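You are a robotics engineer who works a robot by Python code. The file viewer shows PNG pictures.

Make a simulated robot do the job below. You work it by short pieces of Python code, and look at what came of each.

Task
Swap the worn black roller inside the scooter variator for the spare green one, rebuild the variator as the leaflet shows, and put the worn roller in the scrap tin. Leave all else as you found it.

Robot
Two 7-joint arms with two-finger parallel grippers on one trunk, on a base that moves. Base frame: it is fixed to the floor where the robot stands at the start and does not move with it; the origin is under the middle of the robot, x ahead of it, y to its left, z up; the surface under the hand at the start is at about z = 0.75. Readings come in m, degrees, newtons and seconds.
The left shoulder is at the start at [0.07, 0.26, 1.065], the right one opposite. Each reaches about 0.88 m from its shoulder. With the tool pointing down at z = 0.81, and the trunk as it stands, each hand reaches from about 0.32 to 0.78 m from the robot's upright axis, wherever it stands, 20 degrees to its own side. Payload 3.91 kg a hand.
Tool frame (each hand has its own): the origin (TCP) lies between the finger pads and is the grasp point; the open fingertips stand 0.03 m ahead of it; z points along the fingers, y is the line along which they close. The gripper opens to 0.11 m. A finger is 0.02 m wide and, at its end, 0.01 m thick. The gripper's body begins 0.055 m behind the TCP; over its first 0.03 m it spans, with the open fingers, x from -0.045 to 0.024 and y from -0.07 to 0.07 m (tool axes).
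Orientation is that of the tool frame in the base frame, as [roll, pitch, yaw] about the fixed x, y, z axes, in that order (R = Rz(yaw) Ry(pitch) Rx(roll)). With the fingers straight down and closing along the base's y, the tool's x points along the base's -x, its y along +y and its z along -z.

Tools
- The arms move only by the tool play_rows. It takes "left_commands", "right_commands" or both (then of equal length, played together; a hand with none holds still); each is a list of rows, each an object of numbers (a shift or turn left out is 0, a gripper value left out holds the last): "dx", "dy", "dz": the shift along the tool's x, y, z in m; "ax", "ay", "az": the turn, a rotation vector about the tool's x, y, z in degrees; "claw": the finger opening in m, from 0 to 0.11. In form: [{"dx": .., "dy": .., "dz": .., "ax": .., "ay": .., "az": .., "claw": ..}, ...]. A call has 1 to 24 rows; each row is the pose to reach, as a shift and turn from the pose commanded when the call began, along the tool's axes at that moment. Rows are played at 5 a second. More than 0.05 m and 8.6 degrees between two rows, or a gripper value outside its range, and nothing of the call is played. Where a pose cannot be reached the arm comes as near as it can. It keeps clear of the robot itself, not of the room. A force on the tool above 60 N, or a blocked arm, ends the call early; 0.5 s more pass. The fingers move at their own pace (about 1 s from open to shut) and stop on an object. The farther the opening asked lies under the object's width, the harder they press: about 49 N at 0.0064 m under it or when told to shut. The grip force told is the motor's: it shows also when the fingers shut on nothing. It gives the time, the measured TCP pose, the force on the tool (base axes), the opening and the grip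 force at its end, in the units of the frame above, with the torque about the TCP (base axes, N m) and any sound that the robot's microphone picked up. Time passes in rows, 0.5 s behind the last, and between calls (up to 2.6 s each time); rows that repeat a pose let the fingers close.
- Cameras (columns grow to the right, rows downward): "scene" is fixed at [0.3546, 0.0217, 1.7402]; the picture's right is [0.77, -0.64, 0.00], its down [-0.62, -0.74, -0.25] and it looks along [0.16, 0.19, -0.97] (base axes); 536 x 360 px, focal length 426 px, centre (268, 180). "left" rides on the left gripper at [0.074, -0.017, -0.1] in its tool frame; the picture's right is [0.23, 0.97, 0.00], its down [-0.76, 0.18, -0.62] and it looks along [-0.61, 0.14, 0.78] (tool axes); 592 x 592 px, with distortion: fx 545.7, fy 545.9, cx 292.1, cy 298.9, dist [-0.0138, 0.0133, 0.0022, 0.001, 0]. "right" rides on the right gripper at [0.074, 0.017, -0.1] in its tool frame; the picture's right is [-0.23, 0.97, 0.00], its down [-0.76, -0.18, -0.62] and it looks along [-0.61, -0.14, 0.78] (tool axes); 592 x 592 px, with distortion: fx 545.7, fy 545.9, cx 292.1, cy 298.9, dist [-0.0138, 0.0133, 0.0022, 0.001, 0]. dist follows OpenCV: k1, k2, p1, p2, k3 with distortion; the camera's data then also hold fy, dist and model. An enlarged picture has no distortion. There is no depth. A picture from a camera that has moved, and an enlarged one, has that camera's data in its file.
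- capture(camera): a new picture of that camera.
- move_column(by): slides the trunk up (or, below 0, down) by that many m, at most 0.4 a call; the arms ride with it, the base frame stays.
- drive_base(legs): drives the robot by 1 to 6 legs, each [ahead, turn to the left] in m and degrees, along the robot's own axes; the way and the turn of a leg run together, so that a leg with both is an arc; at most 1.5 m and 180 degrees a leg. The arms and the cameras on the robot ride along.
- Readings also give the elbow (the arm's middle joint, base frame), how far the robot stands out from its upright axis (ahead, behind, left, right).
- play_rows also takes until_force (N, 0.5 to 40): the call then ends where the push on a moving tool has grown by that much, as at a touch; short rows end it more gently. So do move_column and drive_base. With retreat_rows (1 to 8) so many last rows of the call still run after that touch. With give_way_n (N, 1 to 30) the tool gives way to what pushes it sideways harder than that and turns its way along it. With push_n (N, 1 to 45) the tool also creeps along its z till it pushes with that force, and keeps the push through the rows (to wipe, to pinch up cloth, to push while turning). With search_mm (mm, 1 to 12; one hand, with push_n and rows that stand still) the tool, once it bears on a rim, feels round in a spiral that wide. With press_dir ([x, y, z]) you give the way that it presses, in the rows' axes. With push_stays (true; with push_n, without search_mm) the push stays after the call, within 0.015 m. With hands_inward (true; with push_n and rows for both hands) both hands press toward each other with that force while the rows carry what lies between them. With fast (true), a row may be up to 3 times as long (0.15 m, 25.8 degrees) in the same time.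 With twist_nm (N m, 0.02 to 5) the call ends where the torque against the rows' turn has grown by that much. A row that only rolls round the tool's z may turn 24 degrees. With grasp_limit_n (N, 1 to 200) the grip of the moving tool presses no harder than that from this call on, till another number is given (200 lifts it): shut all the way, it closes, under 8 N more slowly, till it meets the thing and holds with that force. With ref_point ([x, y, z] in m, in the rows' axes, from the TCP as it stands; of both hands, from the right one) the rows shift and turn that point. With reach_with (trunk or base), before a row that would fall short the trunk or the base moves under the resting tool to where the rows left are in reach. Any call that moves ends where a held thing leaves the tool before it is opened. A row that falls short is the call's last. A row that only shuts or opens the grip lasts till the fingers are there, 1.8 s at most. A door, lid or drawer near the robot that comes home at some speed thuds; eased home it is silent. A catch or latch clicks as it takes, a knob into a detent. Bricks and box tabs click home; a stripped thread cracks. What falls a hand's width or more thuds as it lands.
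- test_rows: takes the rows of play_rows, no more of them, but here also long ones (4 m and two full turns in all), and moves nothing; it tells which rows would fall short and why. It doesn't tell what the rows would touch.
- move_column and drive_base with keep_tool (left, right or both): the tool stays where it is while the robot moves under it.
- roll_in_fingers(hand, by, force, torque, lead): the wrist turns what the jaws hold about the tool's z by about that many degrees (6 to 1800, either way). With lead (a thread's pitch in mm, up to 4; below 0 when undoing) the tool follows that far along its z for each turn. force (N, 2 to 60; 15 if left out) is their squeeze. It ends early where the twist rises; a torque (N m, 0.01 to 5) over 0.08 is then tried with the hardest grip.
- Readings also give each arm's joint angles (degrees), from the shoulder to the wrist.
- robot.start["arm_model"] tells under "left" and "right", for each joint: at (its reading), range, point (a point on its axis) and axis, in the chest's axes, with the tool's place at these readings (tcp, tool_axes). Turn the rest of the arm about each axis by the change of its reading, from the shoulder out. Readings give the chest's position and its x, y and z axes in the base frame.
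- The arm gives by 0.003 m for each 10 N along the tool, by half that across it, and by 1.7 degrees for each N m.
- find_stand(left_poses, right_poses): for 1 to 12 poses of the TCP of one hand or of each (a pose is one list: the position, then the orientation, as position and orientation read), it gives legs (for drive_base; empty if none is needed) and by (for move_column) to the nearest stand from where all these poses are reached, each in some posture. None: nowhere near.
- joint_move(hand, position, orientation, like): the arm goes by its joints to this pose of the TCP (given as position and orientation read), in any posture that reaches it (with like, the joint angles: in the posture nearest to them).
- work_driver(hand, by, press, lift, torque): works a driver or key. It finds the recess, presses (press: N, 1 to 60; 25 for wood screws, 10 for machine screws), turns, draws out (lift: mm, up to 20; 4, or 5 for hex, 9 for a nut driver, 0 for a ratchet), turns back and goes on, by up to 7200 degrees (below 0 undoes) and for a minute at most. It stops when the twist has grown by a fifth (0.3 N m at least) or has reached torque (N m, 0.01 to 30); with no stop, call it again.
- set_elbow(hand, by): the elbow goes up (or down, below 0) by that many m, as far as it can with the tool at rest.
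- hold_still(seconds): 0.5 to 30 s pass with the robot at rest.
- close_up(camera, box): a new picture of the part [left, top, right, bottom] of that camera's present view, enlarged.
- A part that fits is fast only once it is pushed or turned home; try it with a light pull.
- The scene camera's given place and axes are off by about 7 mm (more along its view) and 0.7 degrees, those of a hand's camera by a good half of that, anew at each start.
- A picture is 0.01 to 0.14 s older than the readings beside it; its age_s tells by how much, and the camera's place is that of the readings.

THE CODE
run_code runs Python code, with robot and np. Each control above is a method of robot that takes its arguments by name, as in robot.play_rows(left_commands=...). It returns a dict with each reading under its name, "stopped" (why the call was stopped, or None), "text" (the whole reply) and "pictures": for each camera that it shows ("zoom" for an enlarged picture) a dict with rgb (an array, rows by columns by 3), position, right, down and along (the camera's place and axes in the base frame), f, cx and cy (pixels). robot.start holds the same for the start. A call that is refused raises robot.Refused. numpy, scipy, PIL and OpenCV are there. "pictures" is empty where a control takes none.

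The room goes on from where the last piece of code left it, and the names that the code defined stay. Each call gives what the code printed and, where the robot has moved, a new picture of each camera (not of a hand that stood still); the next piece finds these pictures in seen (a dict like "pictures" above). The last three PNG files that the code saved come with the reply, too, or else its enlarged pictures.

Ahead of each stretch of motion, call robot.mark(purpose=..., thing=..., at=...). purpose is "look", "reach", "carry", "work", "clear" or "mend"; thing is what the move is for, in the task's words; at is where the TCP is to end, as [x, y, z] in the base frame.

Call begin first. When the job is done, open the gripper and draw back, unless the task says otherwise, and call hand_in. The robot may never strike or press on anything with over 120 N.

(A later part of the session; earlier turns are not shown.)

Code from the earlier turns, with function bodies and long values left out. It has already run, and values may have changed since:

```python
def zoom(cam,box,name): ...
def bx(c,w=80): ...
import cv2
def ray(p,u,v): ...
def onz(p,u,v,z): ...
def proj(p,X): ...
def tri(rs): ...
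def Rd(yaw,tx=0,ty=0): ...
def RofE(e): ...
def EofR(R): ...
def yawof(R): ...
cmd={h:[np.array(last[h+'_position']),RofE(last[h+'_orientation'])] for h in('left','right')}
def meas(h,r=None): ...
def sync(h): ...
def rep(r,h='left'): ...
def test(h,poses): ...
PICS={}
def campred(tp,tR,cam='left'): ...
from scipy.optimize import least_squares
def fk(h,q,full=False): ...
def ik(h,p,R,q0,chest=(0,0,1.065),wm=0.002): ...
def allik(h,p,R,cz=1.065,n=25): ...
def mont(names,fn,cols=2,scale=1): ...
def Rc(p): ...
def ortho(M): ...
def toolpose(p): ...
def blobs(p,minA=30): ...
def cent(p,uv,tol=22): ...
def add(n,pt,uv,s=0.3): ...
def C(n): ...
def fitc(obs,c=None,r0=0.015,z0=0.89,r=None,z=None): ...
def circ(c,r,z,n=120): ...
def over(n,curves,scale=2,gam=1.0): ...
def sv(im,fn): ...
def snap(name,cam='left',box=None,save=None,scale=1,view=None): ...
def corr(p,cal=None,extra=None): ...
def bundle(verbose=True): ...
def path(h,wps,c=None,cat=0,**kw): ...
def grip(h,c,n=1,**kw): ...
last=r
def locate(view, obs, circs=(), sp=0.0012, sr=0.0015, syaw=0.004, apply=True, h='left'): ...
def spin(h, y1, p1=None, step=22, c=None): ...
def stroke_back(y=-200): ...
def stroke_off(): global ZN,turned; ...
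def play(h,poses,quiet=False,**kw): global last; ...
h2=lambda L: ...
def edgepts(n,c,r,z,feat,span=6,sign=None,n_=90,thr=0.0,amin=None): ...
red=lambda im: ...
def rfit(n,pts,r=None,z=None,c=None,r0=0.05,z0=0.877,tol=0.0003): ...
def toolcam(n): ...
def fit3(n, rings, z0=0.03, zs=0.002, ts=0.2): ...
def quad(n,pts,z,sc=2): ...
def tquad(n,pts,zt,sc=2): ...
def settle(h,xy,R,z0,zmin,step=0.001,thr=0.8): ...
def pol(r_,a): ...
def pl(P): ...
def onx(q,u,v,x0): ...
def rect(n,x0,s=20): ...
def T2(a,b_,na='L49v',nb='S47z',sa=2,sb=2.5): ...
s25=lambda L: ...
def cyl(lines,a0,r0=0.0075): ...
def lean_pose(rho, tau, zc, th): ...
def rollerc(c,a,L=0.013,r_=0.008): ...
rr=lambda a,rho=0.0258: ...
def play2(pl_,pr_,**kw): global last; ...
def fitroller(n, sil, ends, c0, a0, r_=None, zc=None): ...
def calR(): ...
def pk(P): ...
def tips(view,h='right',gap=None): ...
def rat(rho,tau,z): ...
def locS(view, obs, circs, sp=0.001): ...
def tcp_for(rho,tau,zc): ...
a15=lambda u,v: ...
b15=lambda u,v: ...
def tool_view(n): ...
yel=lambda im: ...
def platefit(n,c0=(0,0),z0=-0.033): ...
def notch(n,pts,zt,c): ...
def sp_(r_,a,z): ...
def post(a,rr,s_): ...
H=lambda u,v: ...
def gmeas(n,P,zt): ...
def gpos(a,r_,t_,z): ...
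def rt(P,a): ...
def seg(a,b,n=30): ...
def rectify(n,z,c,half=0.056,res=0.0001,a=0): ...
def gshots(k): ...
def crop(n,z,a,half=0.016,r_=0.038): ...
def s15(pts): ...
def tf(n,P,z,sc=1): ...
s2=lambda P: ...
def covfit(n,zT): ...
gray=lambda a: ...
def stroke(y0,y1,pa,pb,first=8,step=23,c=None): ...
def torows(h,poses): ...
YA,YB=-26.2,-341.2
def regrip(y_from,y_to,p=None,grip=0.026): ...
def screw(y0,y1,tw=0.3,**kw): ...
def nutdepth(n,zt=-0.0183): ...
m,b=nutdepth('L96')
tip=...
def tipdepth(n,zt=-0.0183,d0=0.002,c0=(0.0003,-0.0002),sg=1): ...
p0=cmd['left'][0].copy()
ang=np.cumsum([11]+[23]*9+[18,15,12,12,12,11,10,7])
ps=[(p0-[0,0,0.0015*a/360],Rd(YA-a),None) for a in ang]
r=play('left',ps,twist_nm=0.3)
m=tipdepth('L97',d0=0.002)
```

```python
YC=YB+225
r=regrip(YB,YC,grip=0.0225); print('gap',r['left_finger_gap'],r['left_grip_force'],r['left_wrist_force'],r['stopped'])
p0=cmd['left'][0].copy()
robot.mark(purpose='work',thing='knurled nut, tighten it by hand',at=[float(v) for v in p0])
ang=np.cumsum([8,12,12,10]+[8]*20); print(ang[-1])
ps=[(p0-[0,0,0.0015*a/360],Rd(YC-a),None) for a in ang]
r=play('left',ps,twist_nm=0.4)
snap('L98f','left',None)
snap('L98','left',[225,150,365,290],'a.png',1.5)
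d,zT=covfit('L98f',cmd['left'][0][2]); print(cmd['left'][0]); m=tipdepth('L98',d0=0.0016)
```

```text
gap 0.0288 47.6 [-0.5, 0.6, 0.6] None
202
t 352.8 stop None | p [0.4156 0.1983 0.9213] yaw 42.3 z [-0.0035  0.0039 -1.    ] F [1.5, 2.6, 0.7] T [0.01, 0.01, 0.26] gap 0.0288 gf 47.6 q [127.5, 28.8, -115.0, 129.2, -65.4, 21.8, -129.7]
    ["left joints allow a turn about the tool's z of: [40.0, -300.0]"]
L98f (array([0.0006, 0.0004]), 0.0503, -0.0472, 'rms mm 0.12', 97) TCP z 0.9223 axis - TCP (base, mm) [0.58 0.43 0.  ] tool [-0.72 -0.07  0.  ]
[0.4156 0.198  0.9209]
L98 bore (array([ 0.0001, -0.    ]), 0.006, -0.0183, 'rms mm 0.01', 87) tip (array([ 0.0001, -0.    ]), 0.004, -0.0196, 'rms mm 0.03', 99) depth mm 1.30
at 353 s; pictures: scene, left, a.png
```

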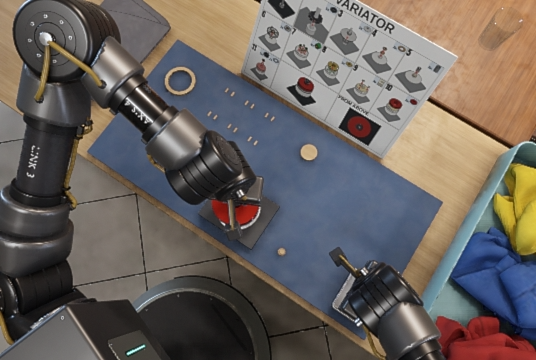

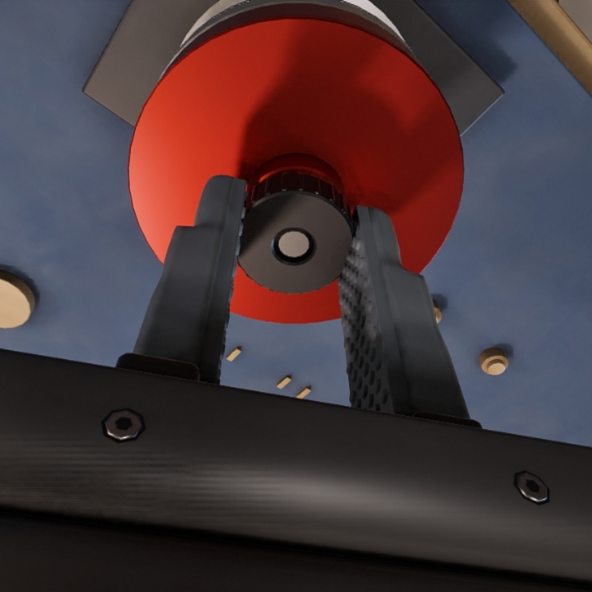

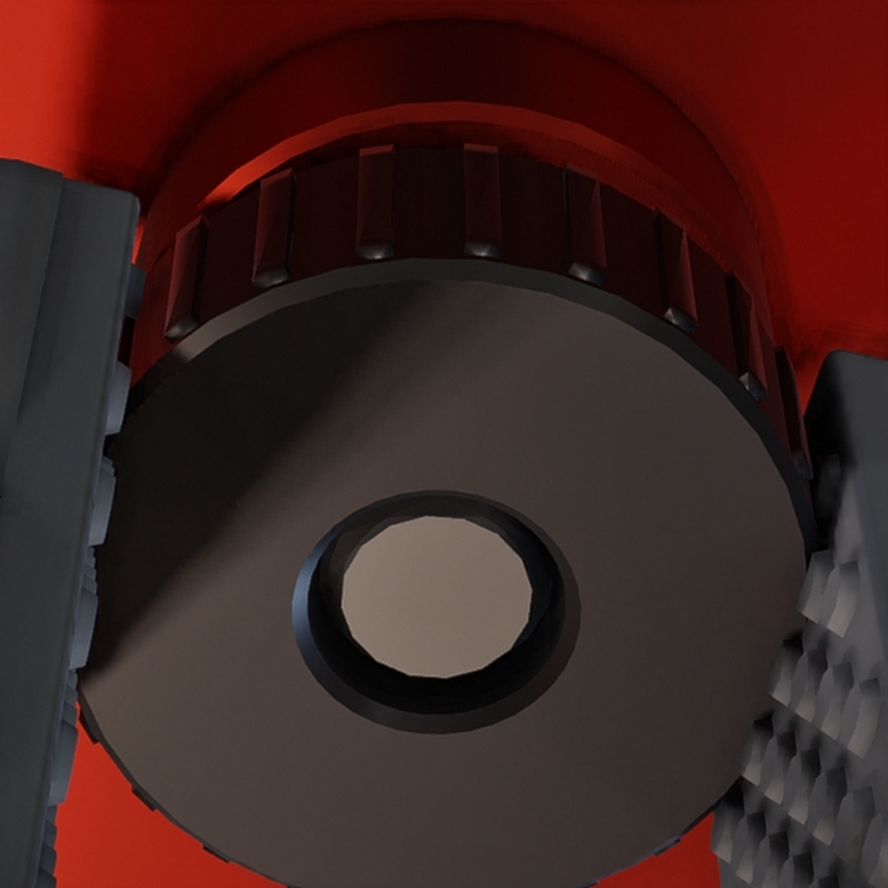

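```python
m=tool_view('L3n')
pt=edgepts(m,(0,0),0.004,-0.0195,gray,sign=-1,thr=0.01,span=10,n_=120); po=edgepts(m,(0,0),0.0152,-0.0183,gray,sign=None,thr=0.004,span=5,n_=180)
b=fitc({m:[(237,254),(387,250),(312,186),(311,319),(258,298),(365,298),(260,205),(364,204)]},z=-0.0183); print(b, fitc({m:pt.tolist()},c=b[0],r0=0.004,z0=-0.02))
p0=cmd['left'][0].copy(); y0=YC-202
ang=np.cumsum([3]*11)
ps=[(p0,Rd(y0-a),None) for a in ang]
r=play('left',ps,twist_nm=0.2)
print(r['text'][-400:])
```

```text
(array([0.0003, 0.0002]), 0.0058, -0.0183, 'rms mm 0.10') (array([0.0003, 0.0002]), 0.004, -0.0198, 'rms mm 0.22')
t 357.0 stop None | p [0.4155 0.1982 0.9212] yaw 9.4 z [-0.0003  0.0017 -1.    ] F [2.0, 2.0, 1.3] T [0.02, -0.04, 0.33] gap 0.0288 gf 47.5 q [127.5, 28.8, -115.0, 129.3, -65.2, 21.6, -162.6]
    ["left joints allow a turn about the tool's z of: [10.0, -330.0]"]
, 12.4, -114.3, 104.7, -66.0, 15.5, -105.0]
right_elbow: [0.4251, -0.3124, 1.1881]
left joints allow a turn about the tool's z of: [10.0, -330.0]
trunk travel left (down, up): [-0.574, 0.366]
robot x, y, heading: [-0.0008, -0.0002, -0.0]
stands out: [0.556, 0.284, 0.493, 0.38]
chest position: [0.0, 0.0001, 1.0644]
chest axes: [[1.0, 0.0001, -0.0002], [-0.0001, 1.0, -0.0004], [0.0002, 0.0004, 1.0]]
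at 357 s; pictures: scene, left
```

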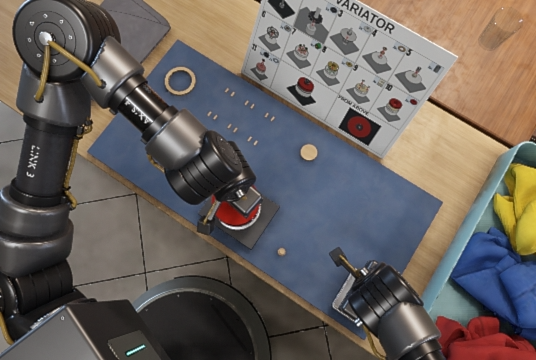

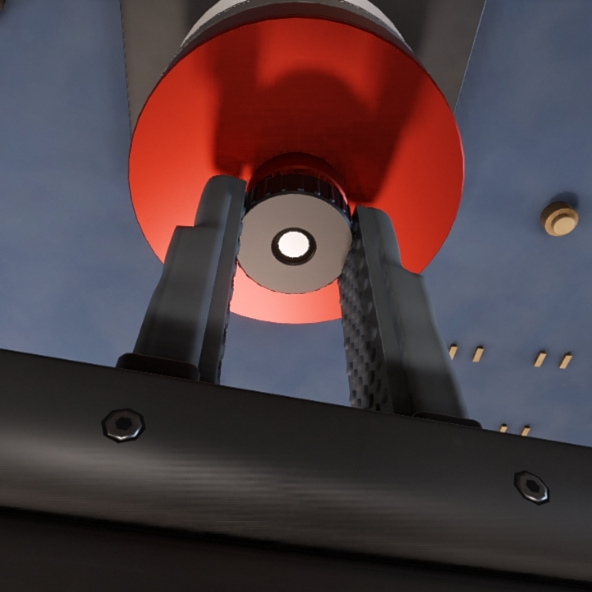

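```python
snap('L99','left',[225,150,365,290]); snap('L99z','left',[263,215,323,275])
m=tipdepth('L99',d0=0.0012)
m=tool_view('L3n')
pt=edgepts(m,(0.0003,0.0002),0.004,-0.0199,gray,sign=-1,thr=0.03,span=4,n_=120)
b=fitc({m:[(237,254),(387,250),(312,186),(311,319),(258,298),(365,298),(260,205),(364,204)]},z=-0.0183)
pb=edgepts(m,b[0],0.0059,-0.0183,gray,sign=None,thr=0.002,span=3,n_=120); b2=rfit(m,pb,z=-0.0183,r0=0.006,tol=0.00006)
po=edgepts(m,b[0],0.0152,-0.0183,gray,sign=None,thr=0.002,span=3,n_=180); b3=rfit(m,po,z=-0.0183,r0=0.015,tol=0.00006)
def fitc_(m,pts,c): 
    q=C(m); f=lambda x:[np.linalg.norm(onz(q,u,v,x[1])[:2]-c)-x[0] for u,v in pts]
    s=least_squares(f,[0.004,-0.02],x_scale=0.001,loss='soft_l1',f_scale=0.00003); return s.x*1000
def fitc2(m,pts,z,r0):
    q=C(m); P=np.array([onz(q,u,v,z)[:2] for u,v in pts]); s=least_squares(lambda x:np.linalg.norm(P-x[:2],axis=1)-x[2],[0,0,r0],x_scale=0.001,loss='soft_l1',f_scale=0.00003); return s.x
for nm,pp,r0 in (('bore',pb,0.006),('outer',po,0.015)):
    c_=fitc2(m,pp,-0.0183,r0); print('start',nm,(c_*1000).round(2),'tip r,z',fitc_(m,pt,c_[:2]).round(2))
sv(over(m,[circ(b2[0],0.0059,-0.0183),circ(b2[0],0.004,-0.0199)],2)[300:720,400:850],'a.png')
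m=tool_view('L99'); pb=edgepts(m,(0.0001,0),0.0059,-0.0183,gray,sign=1,thr=0.01,span=8,n_=120); pt=edgepts(m,(0.0001,0),0.004,-0.0195,gray,sign=-1,thr=0.03,span=8,n_=120)
c_=fitc2(m,pb,-0.0183,0.006); print('now',(c_*1000).round(2),fitc_(m,pt,c_[:2]).round(2))
sv(PICS['L99']['rgb'],'b.png')
```

```text
L99 bore (array([ 0.0001, -0.    ]), 0.006, -0.0183, 'rms mm 0.01', 105) tip (array([ 0.0001, -0.    ]), 0.004, -0.0195, 'rms mm 0.04', 99) depth mm 1.20
start bore [0.33 0.07 5.87] tip r,z [  4.   -19.83]
start outer [ 0.29  0.02 15.34] tip r,z [  4.   -19.75]
now [ 0.13 -0.04  5.97] [  3.97 -19.51]
at 357 s; pictures: a.png, b.png
```

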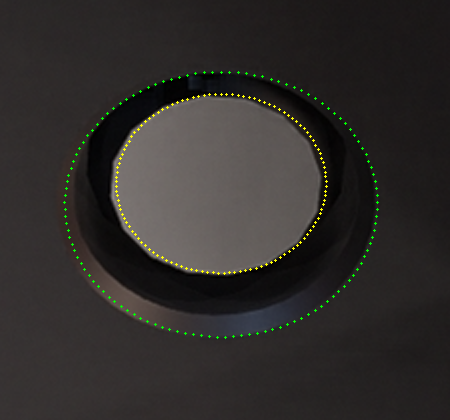

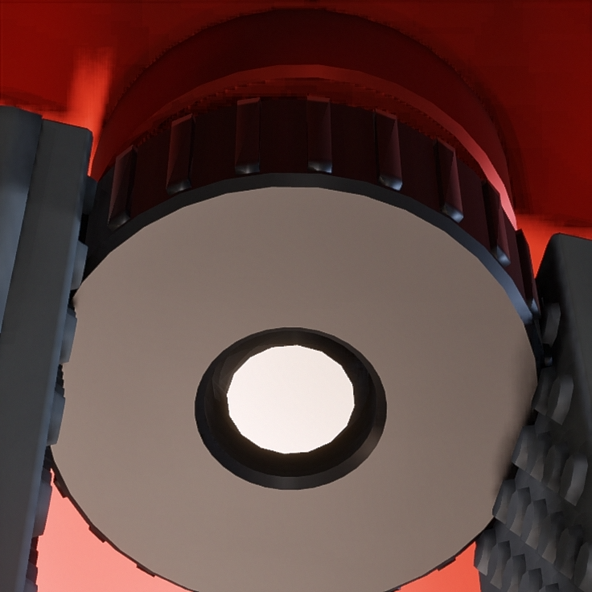

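```python
p0,R0=cmd['left']; p0=p0.copy(); y0=YC-235
end=np.array([0.38,0.36,1.0])
robot.mark(purpose='clear',thing='knurled nut',at=[float(v) for v in end])
ps0=[(p0,R0,0.044)]
wp=[(p0+[0,0,0.05],R0),(end,Rd(y0+45))]
ps=path('left',wp,v=0.035,blend=0.02)
test('left',ps0+ps)
play('left',ps0+ps)
snap('S80','scene',bx((236,203),80),'a.png',1.5)
snap('R7f','right',None,'b.png',1.5)
print(cmd['right'],last['right_position'])
```

```text
every row is in reach
t 359.9 stop None | p [0.3802 0.36   1.0006] yaw 53.9 z [ 0.0028 -0.0021 -1.    ] F [0.6, -0.3, 0.9] T [0.02, 0.02, -0.01] gap 0.044 gf 0.1 q [150.0, 51.8, -126.5, 130.4, -78.8, 34.6, -145.7]
    ["left joints allow a turn about the tool's z of: [20.0, -310.0]"]
[array([ 0.496, -0.1  ,  0.842]), array([[-0.2756,  0.9613, -0.    ],
       [ 0.9613,  0.2756,  0.    ],
       [ 0.    ,  0.    , -1.    ]])] [0.4963, -0.1004, 0.8397]
at 360 s; pictures: scene, left, a.png, b.png
```

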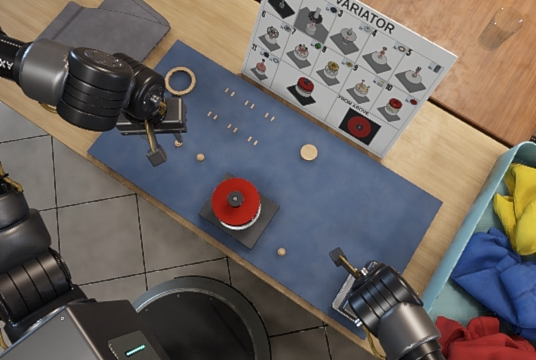

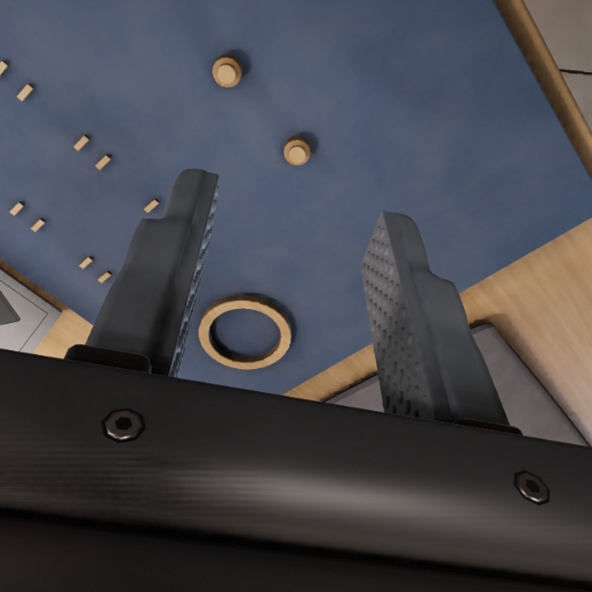

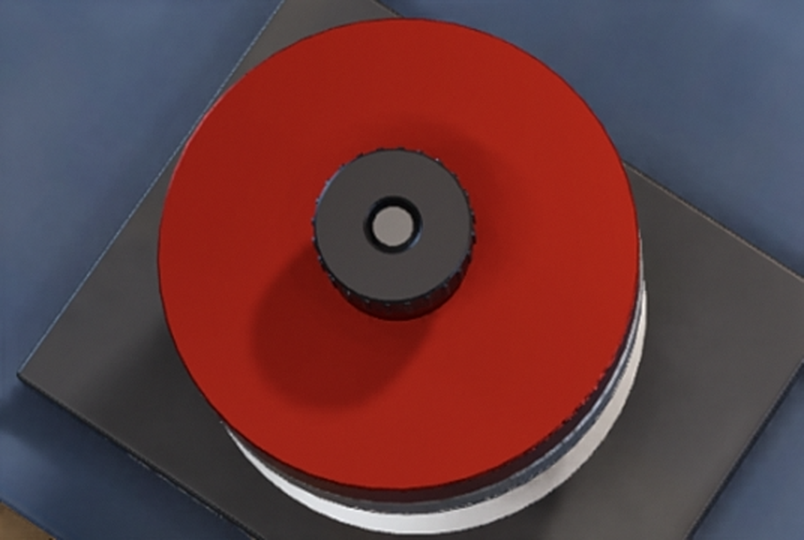

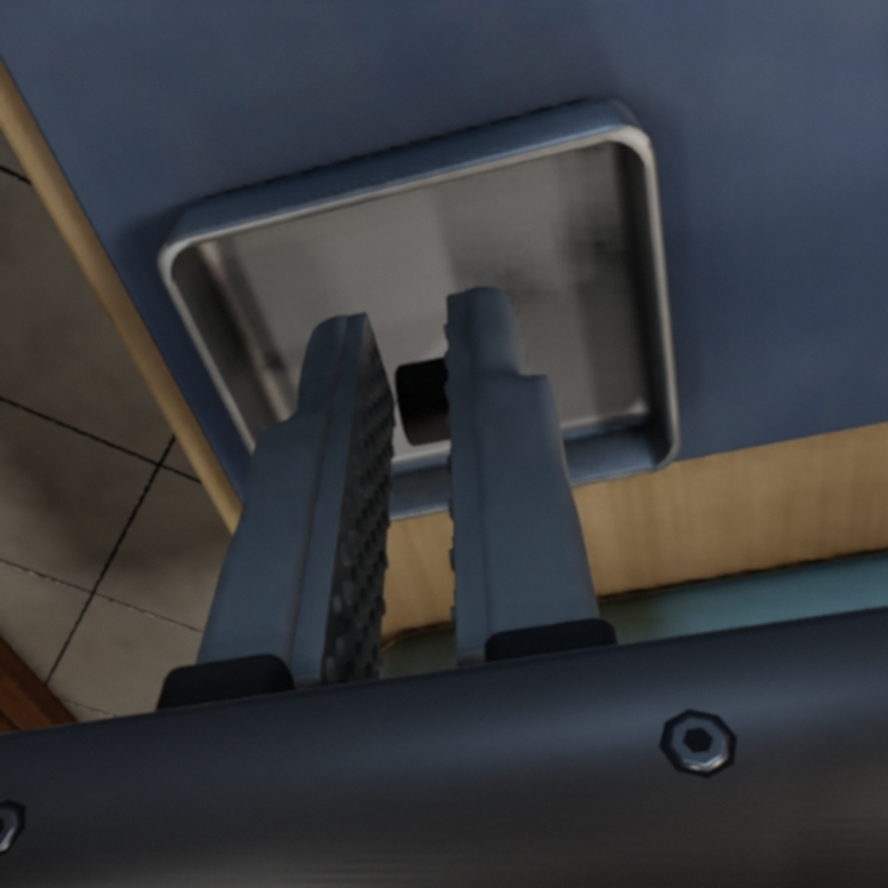

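```python
p0,R0=cmd['right']; p0=p0.copy()
robot.mark(purpose='carry',thing='worn black roller into the scrap tin',at=[float(p0[0]),float(p0[1]),0.809])
ps=[(np.r_[p0[:2],z],R0,None) for z in (0.838,0.830,0.822,0.816,0.812,0.8095,0.8085,0.8085)]
r=play('right',ps,until_force=2.5); print(r.get('right_mean force'))
snap('R8f','right',None,'a.png',1.5)
```

```text
t 361.9 stop None | p [ 0.4956 -0.0998  0.8079] yaw -74.0 z [-0.0034 -0.001  -1.    ] F [0.0, -0.2, 0.7] T [0.03, 0.02, 0.03] gap 0.0122 gf 10.8 q [107.7, 11.9, -115.8, 103.9, -64.7, 11.9, -105.4]
    ["right joints allow a turn about the tool's z of: [280.0, -70.0]"]
None
at 362 s; pictures: scene, right, a.png
```

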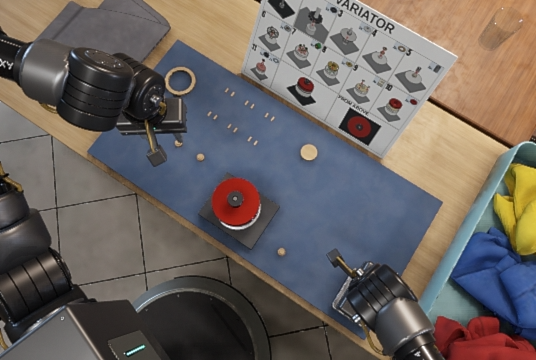

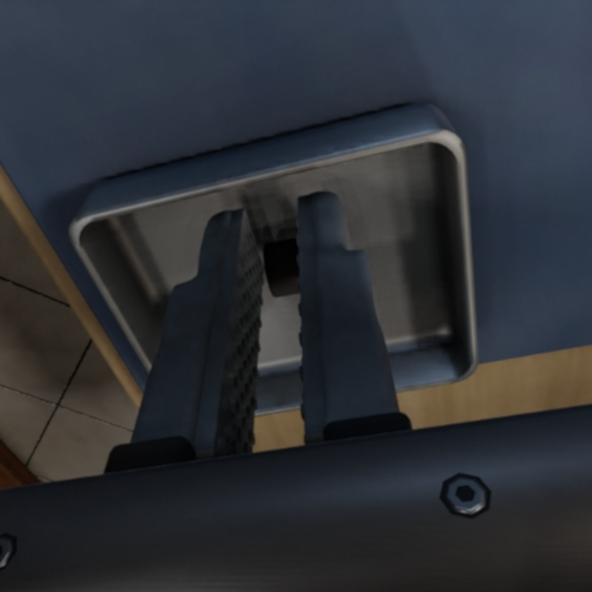

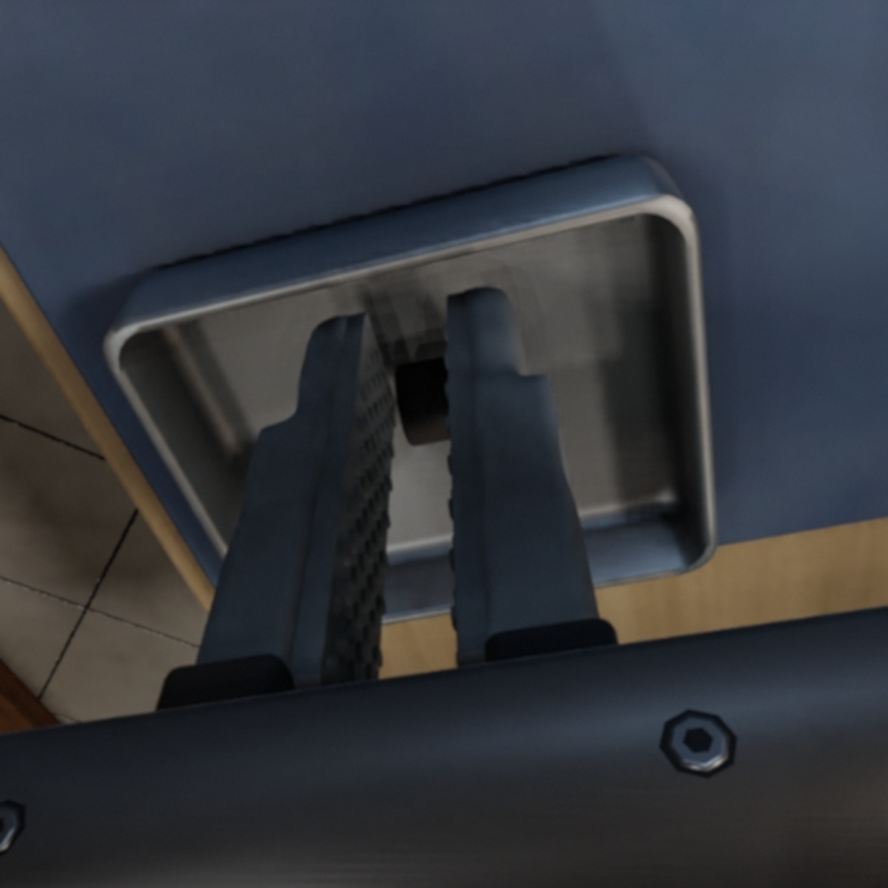

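```python
p0,R0=cmd['right']; p0=p0.copy()
end=np.array([0.39,-0.16,0.99])
robot.mark(purpose='clear',thing='worn black roller',at=[float(v) for v in end])
play('right',[(p0-[0,0,0.001],R0,None),(p0-[0,0,0.001],R0,0.032),(p0-[0,0,0.001],R0,0.032)],quiet=True); print(last['right_finger_gap'],last['stopped'])
snap('R9f','right',None,'b.png',1.2)
ps=path('right',[(p0+[0,0,0.09],R0),(end,R0)],v=0.035,blend=0.025)
test('right',ps)
play('right',ps)
snap('S81f','scene',None,'a.png',2)
snap('S81t','scene',bx((365,295),110),'c.png',1.5)
```

```text
0.0326 None
every row is in reach
t 365.1 stop None | p [ 0.3893 -0.161   0.9895] yaw -74.0 z [-0.0017 -0.0005 -1.    ] F [0.0, 0.5, 0.4] T [-0.02, 0.02, -0.01] gap 0.0326 gf 0.0 q [133.4, 25.7, -105.6, 129.2, -67.7, 32.7, -91.5]
    ["right joints allow a turn about the tool's z of: [260.0, -80.0]"]
at 365 s; pictures: scene, right, b.png, a.png, c.png
```

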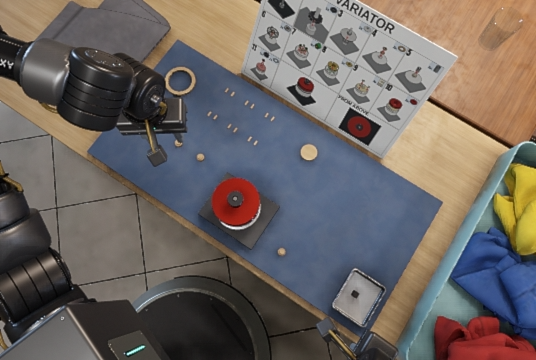

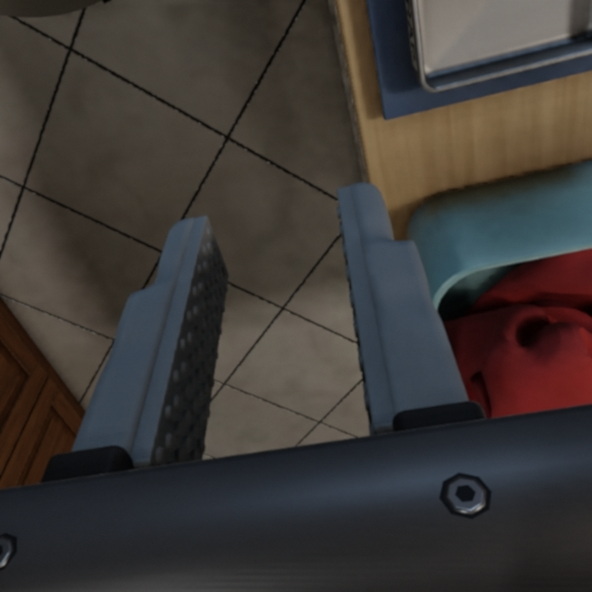

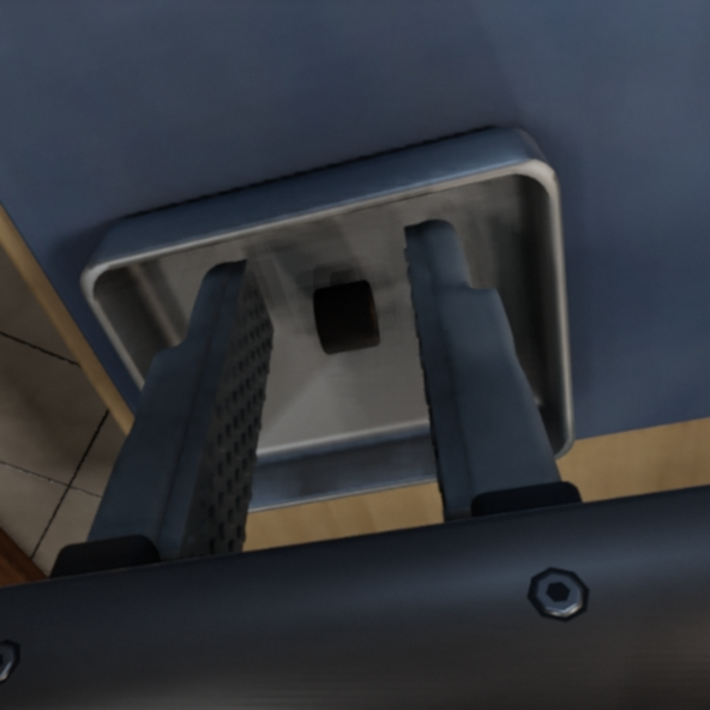

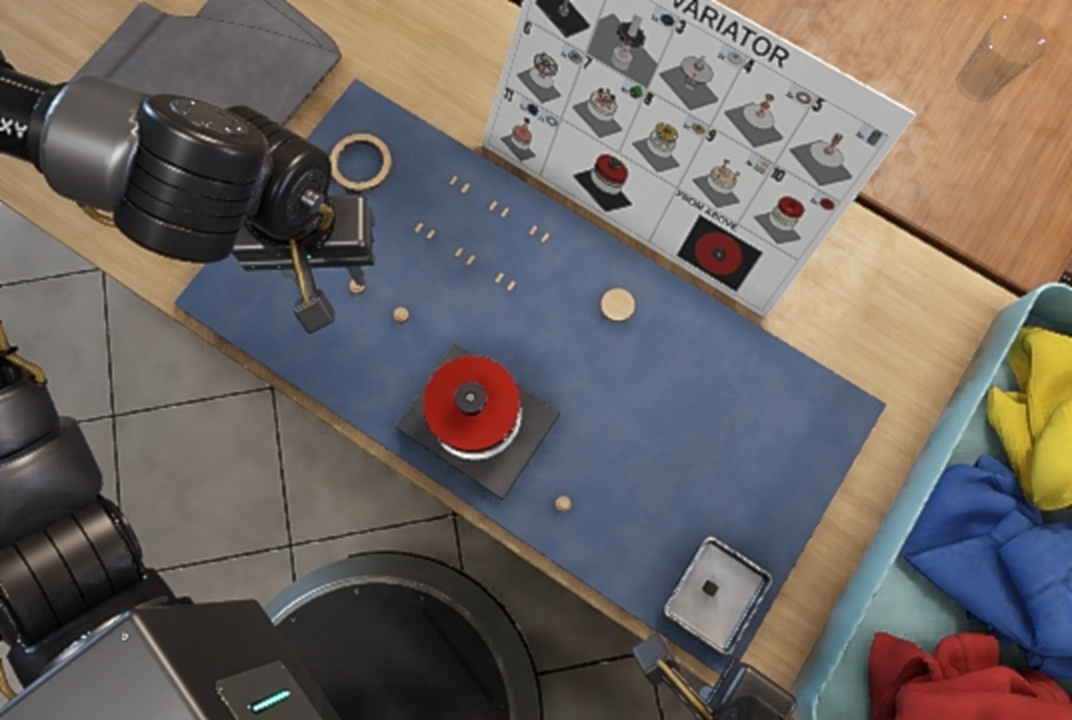

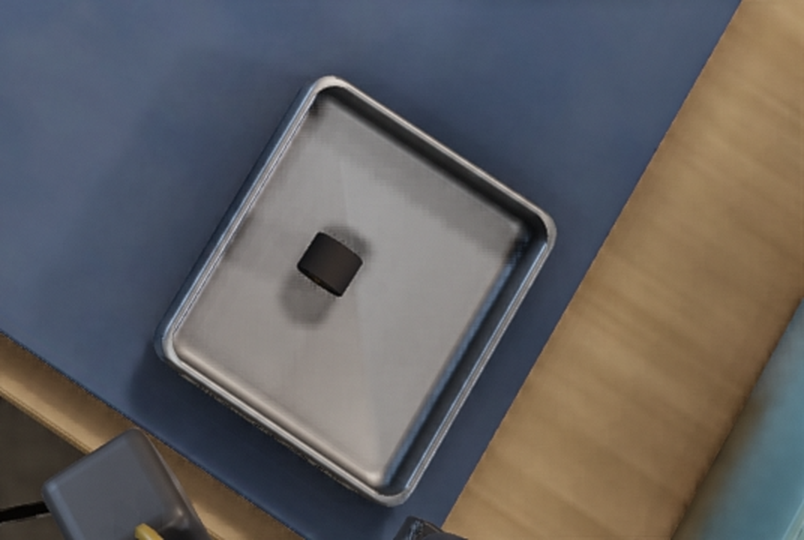

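```python
a=robot.start['pictures']['scene']['rgb']; b=snap('S82f','scene')['rgb']
g1=cv2.cvtColor(a,cv2.COLOR_RGB2GRAY); g2_=cv2.cvtColor(b,cv2.COLOR_RGB2GRAY)
sv(cv2.resize(np.dstack([g1,g2_,g2_]),None,fx=2.2,fy=2.2,interpolation=cv2.INTER_CUBIC),'a.png')
snap('S82l','scene',[235,0,465,160],'b.png',2)
snap('S82v','scene',bx((236,203),80),'c.png',1.5)
```

```text
at 365 s; pictures: a.png, b.png, c.png
```

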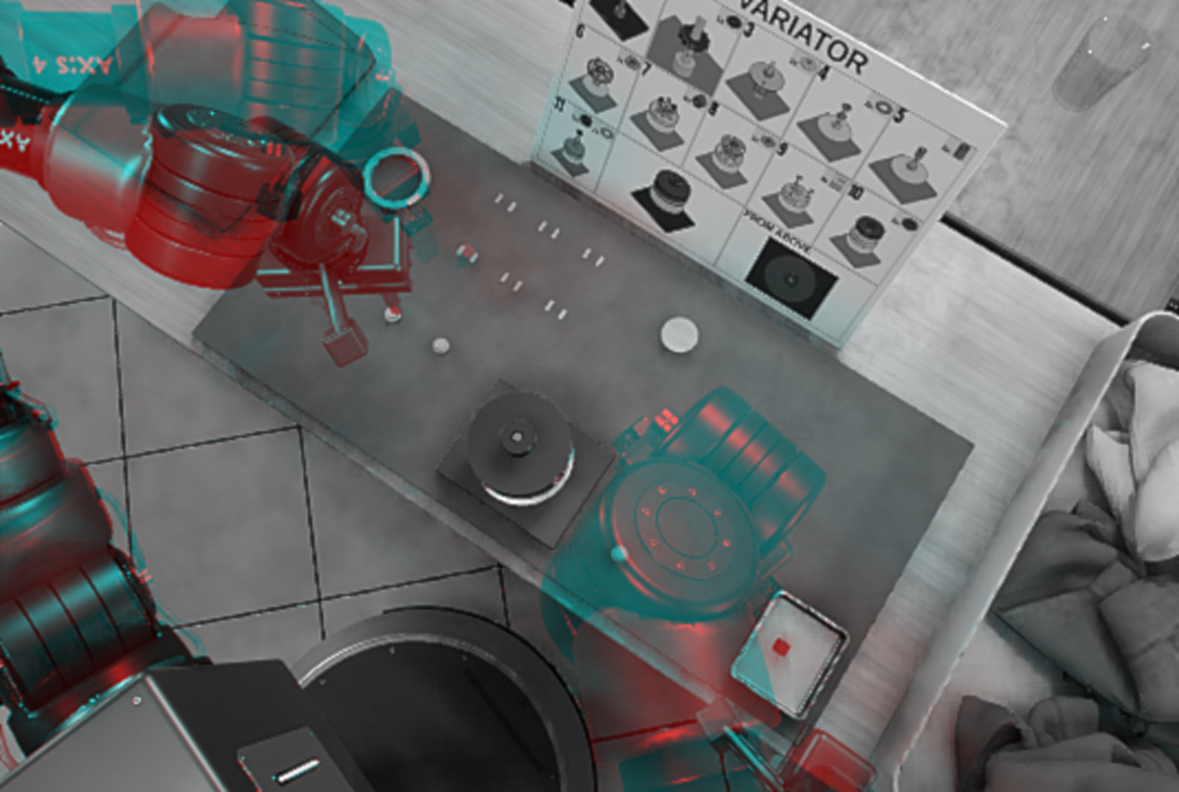

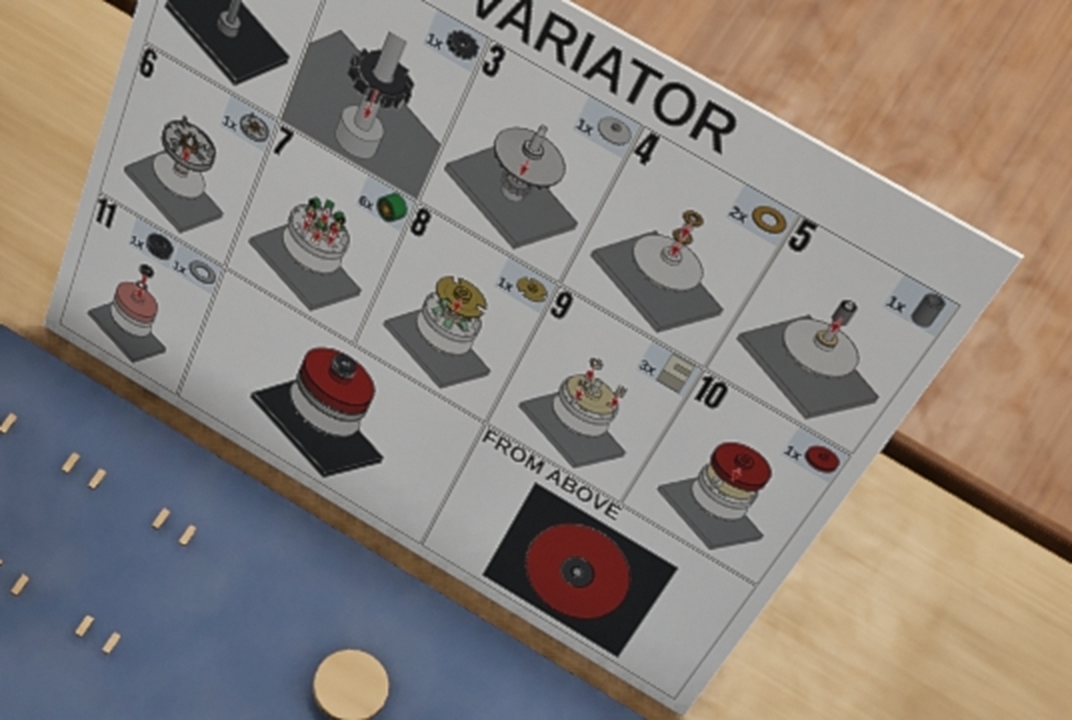

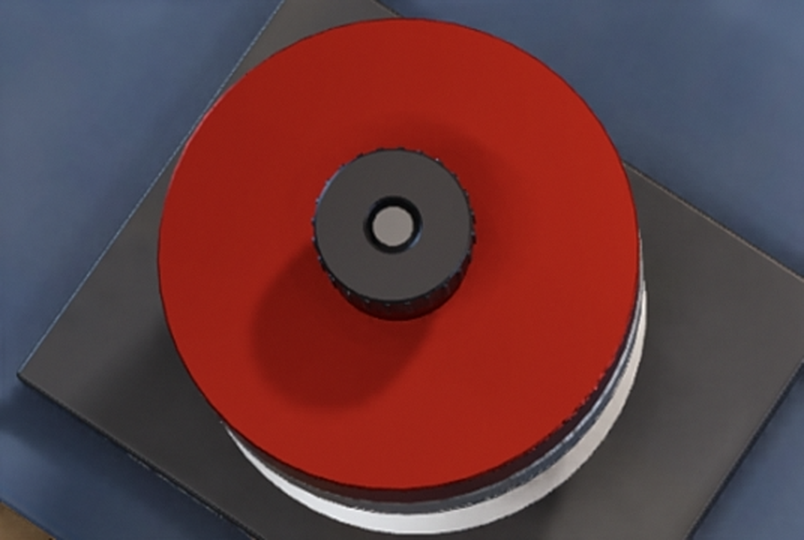

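Request:
hand_in()

```text
Handed in.
```

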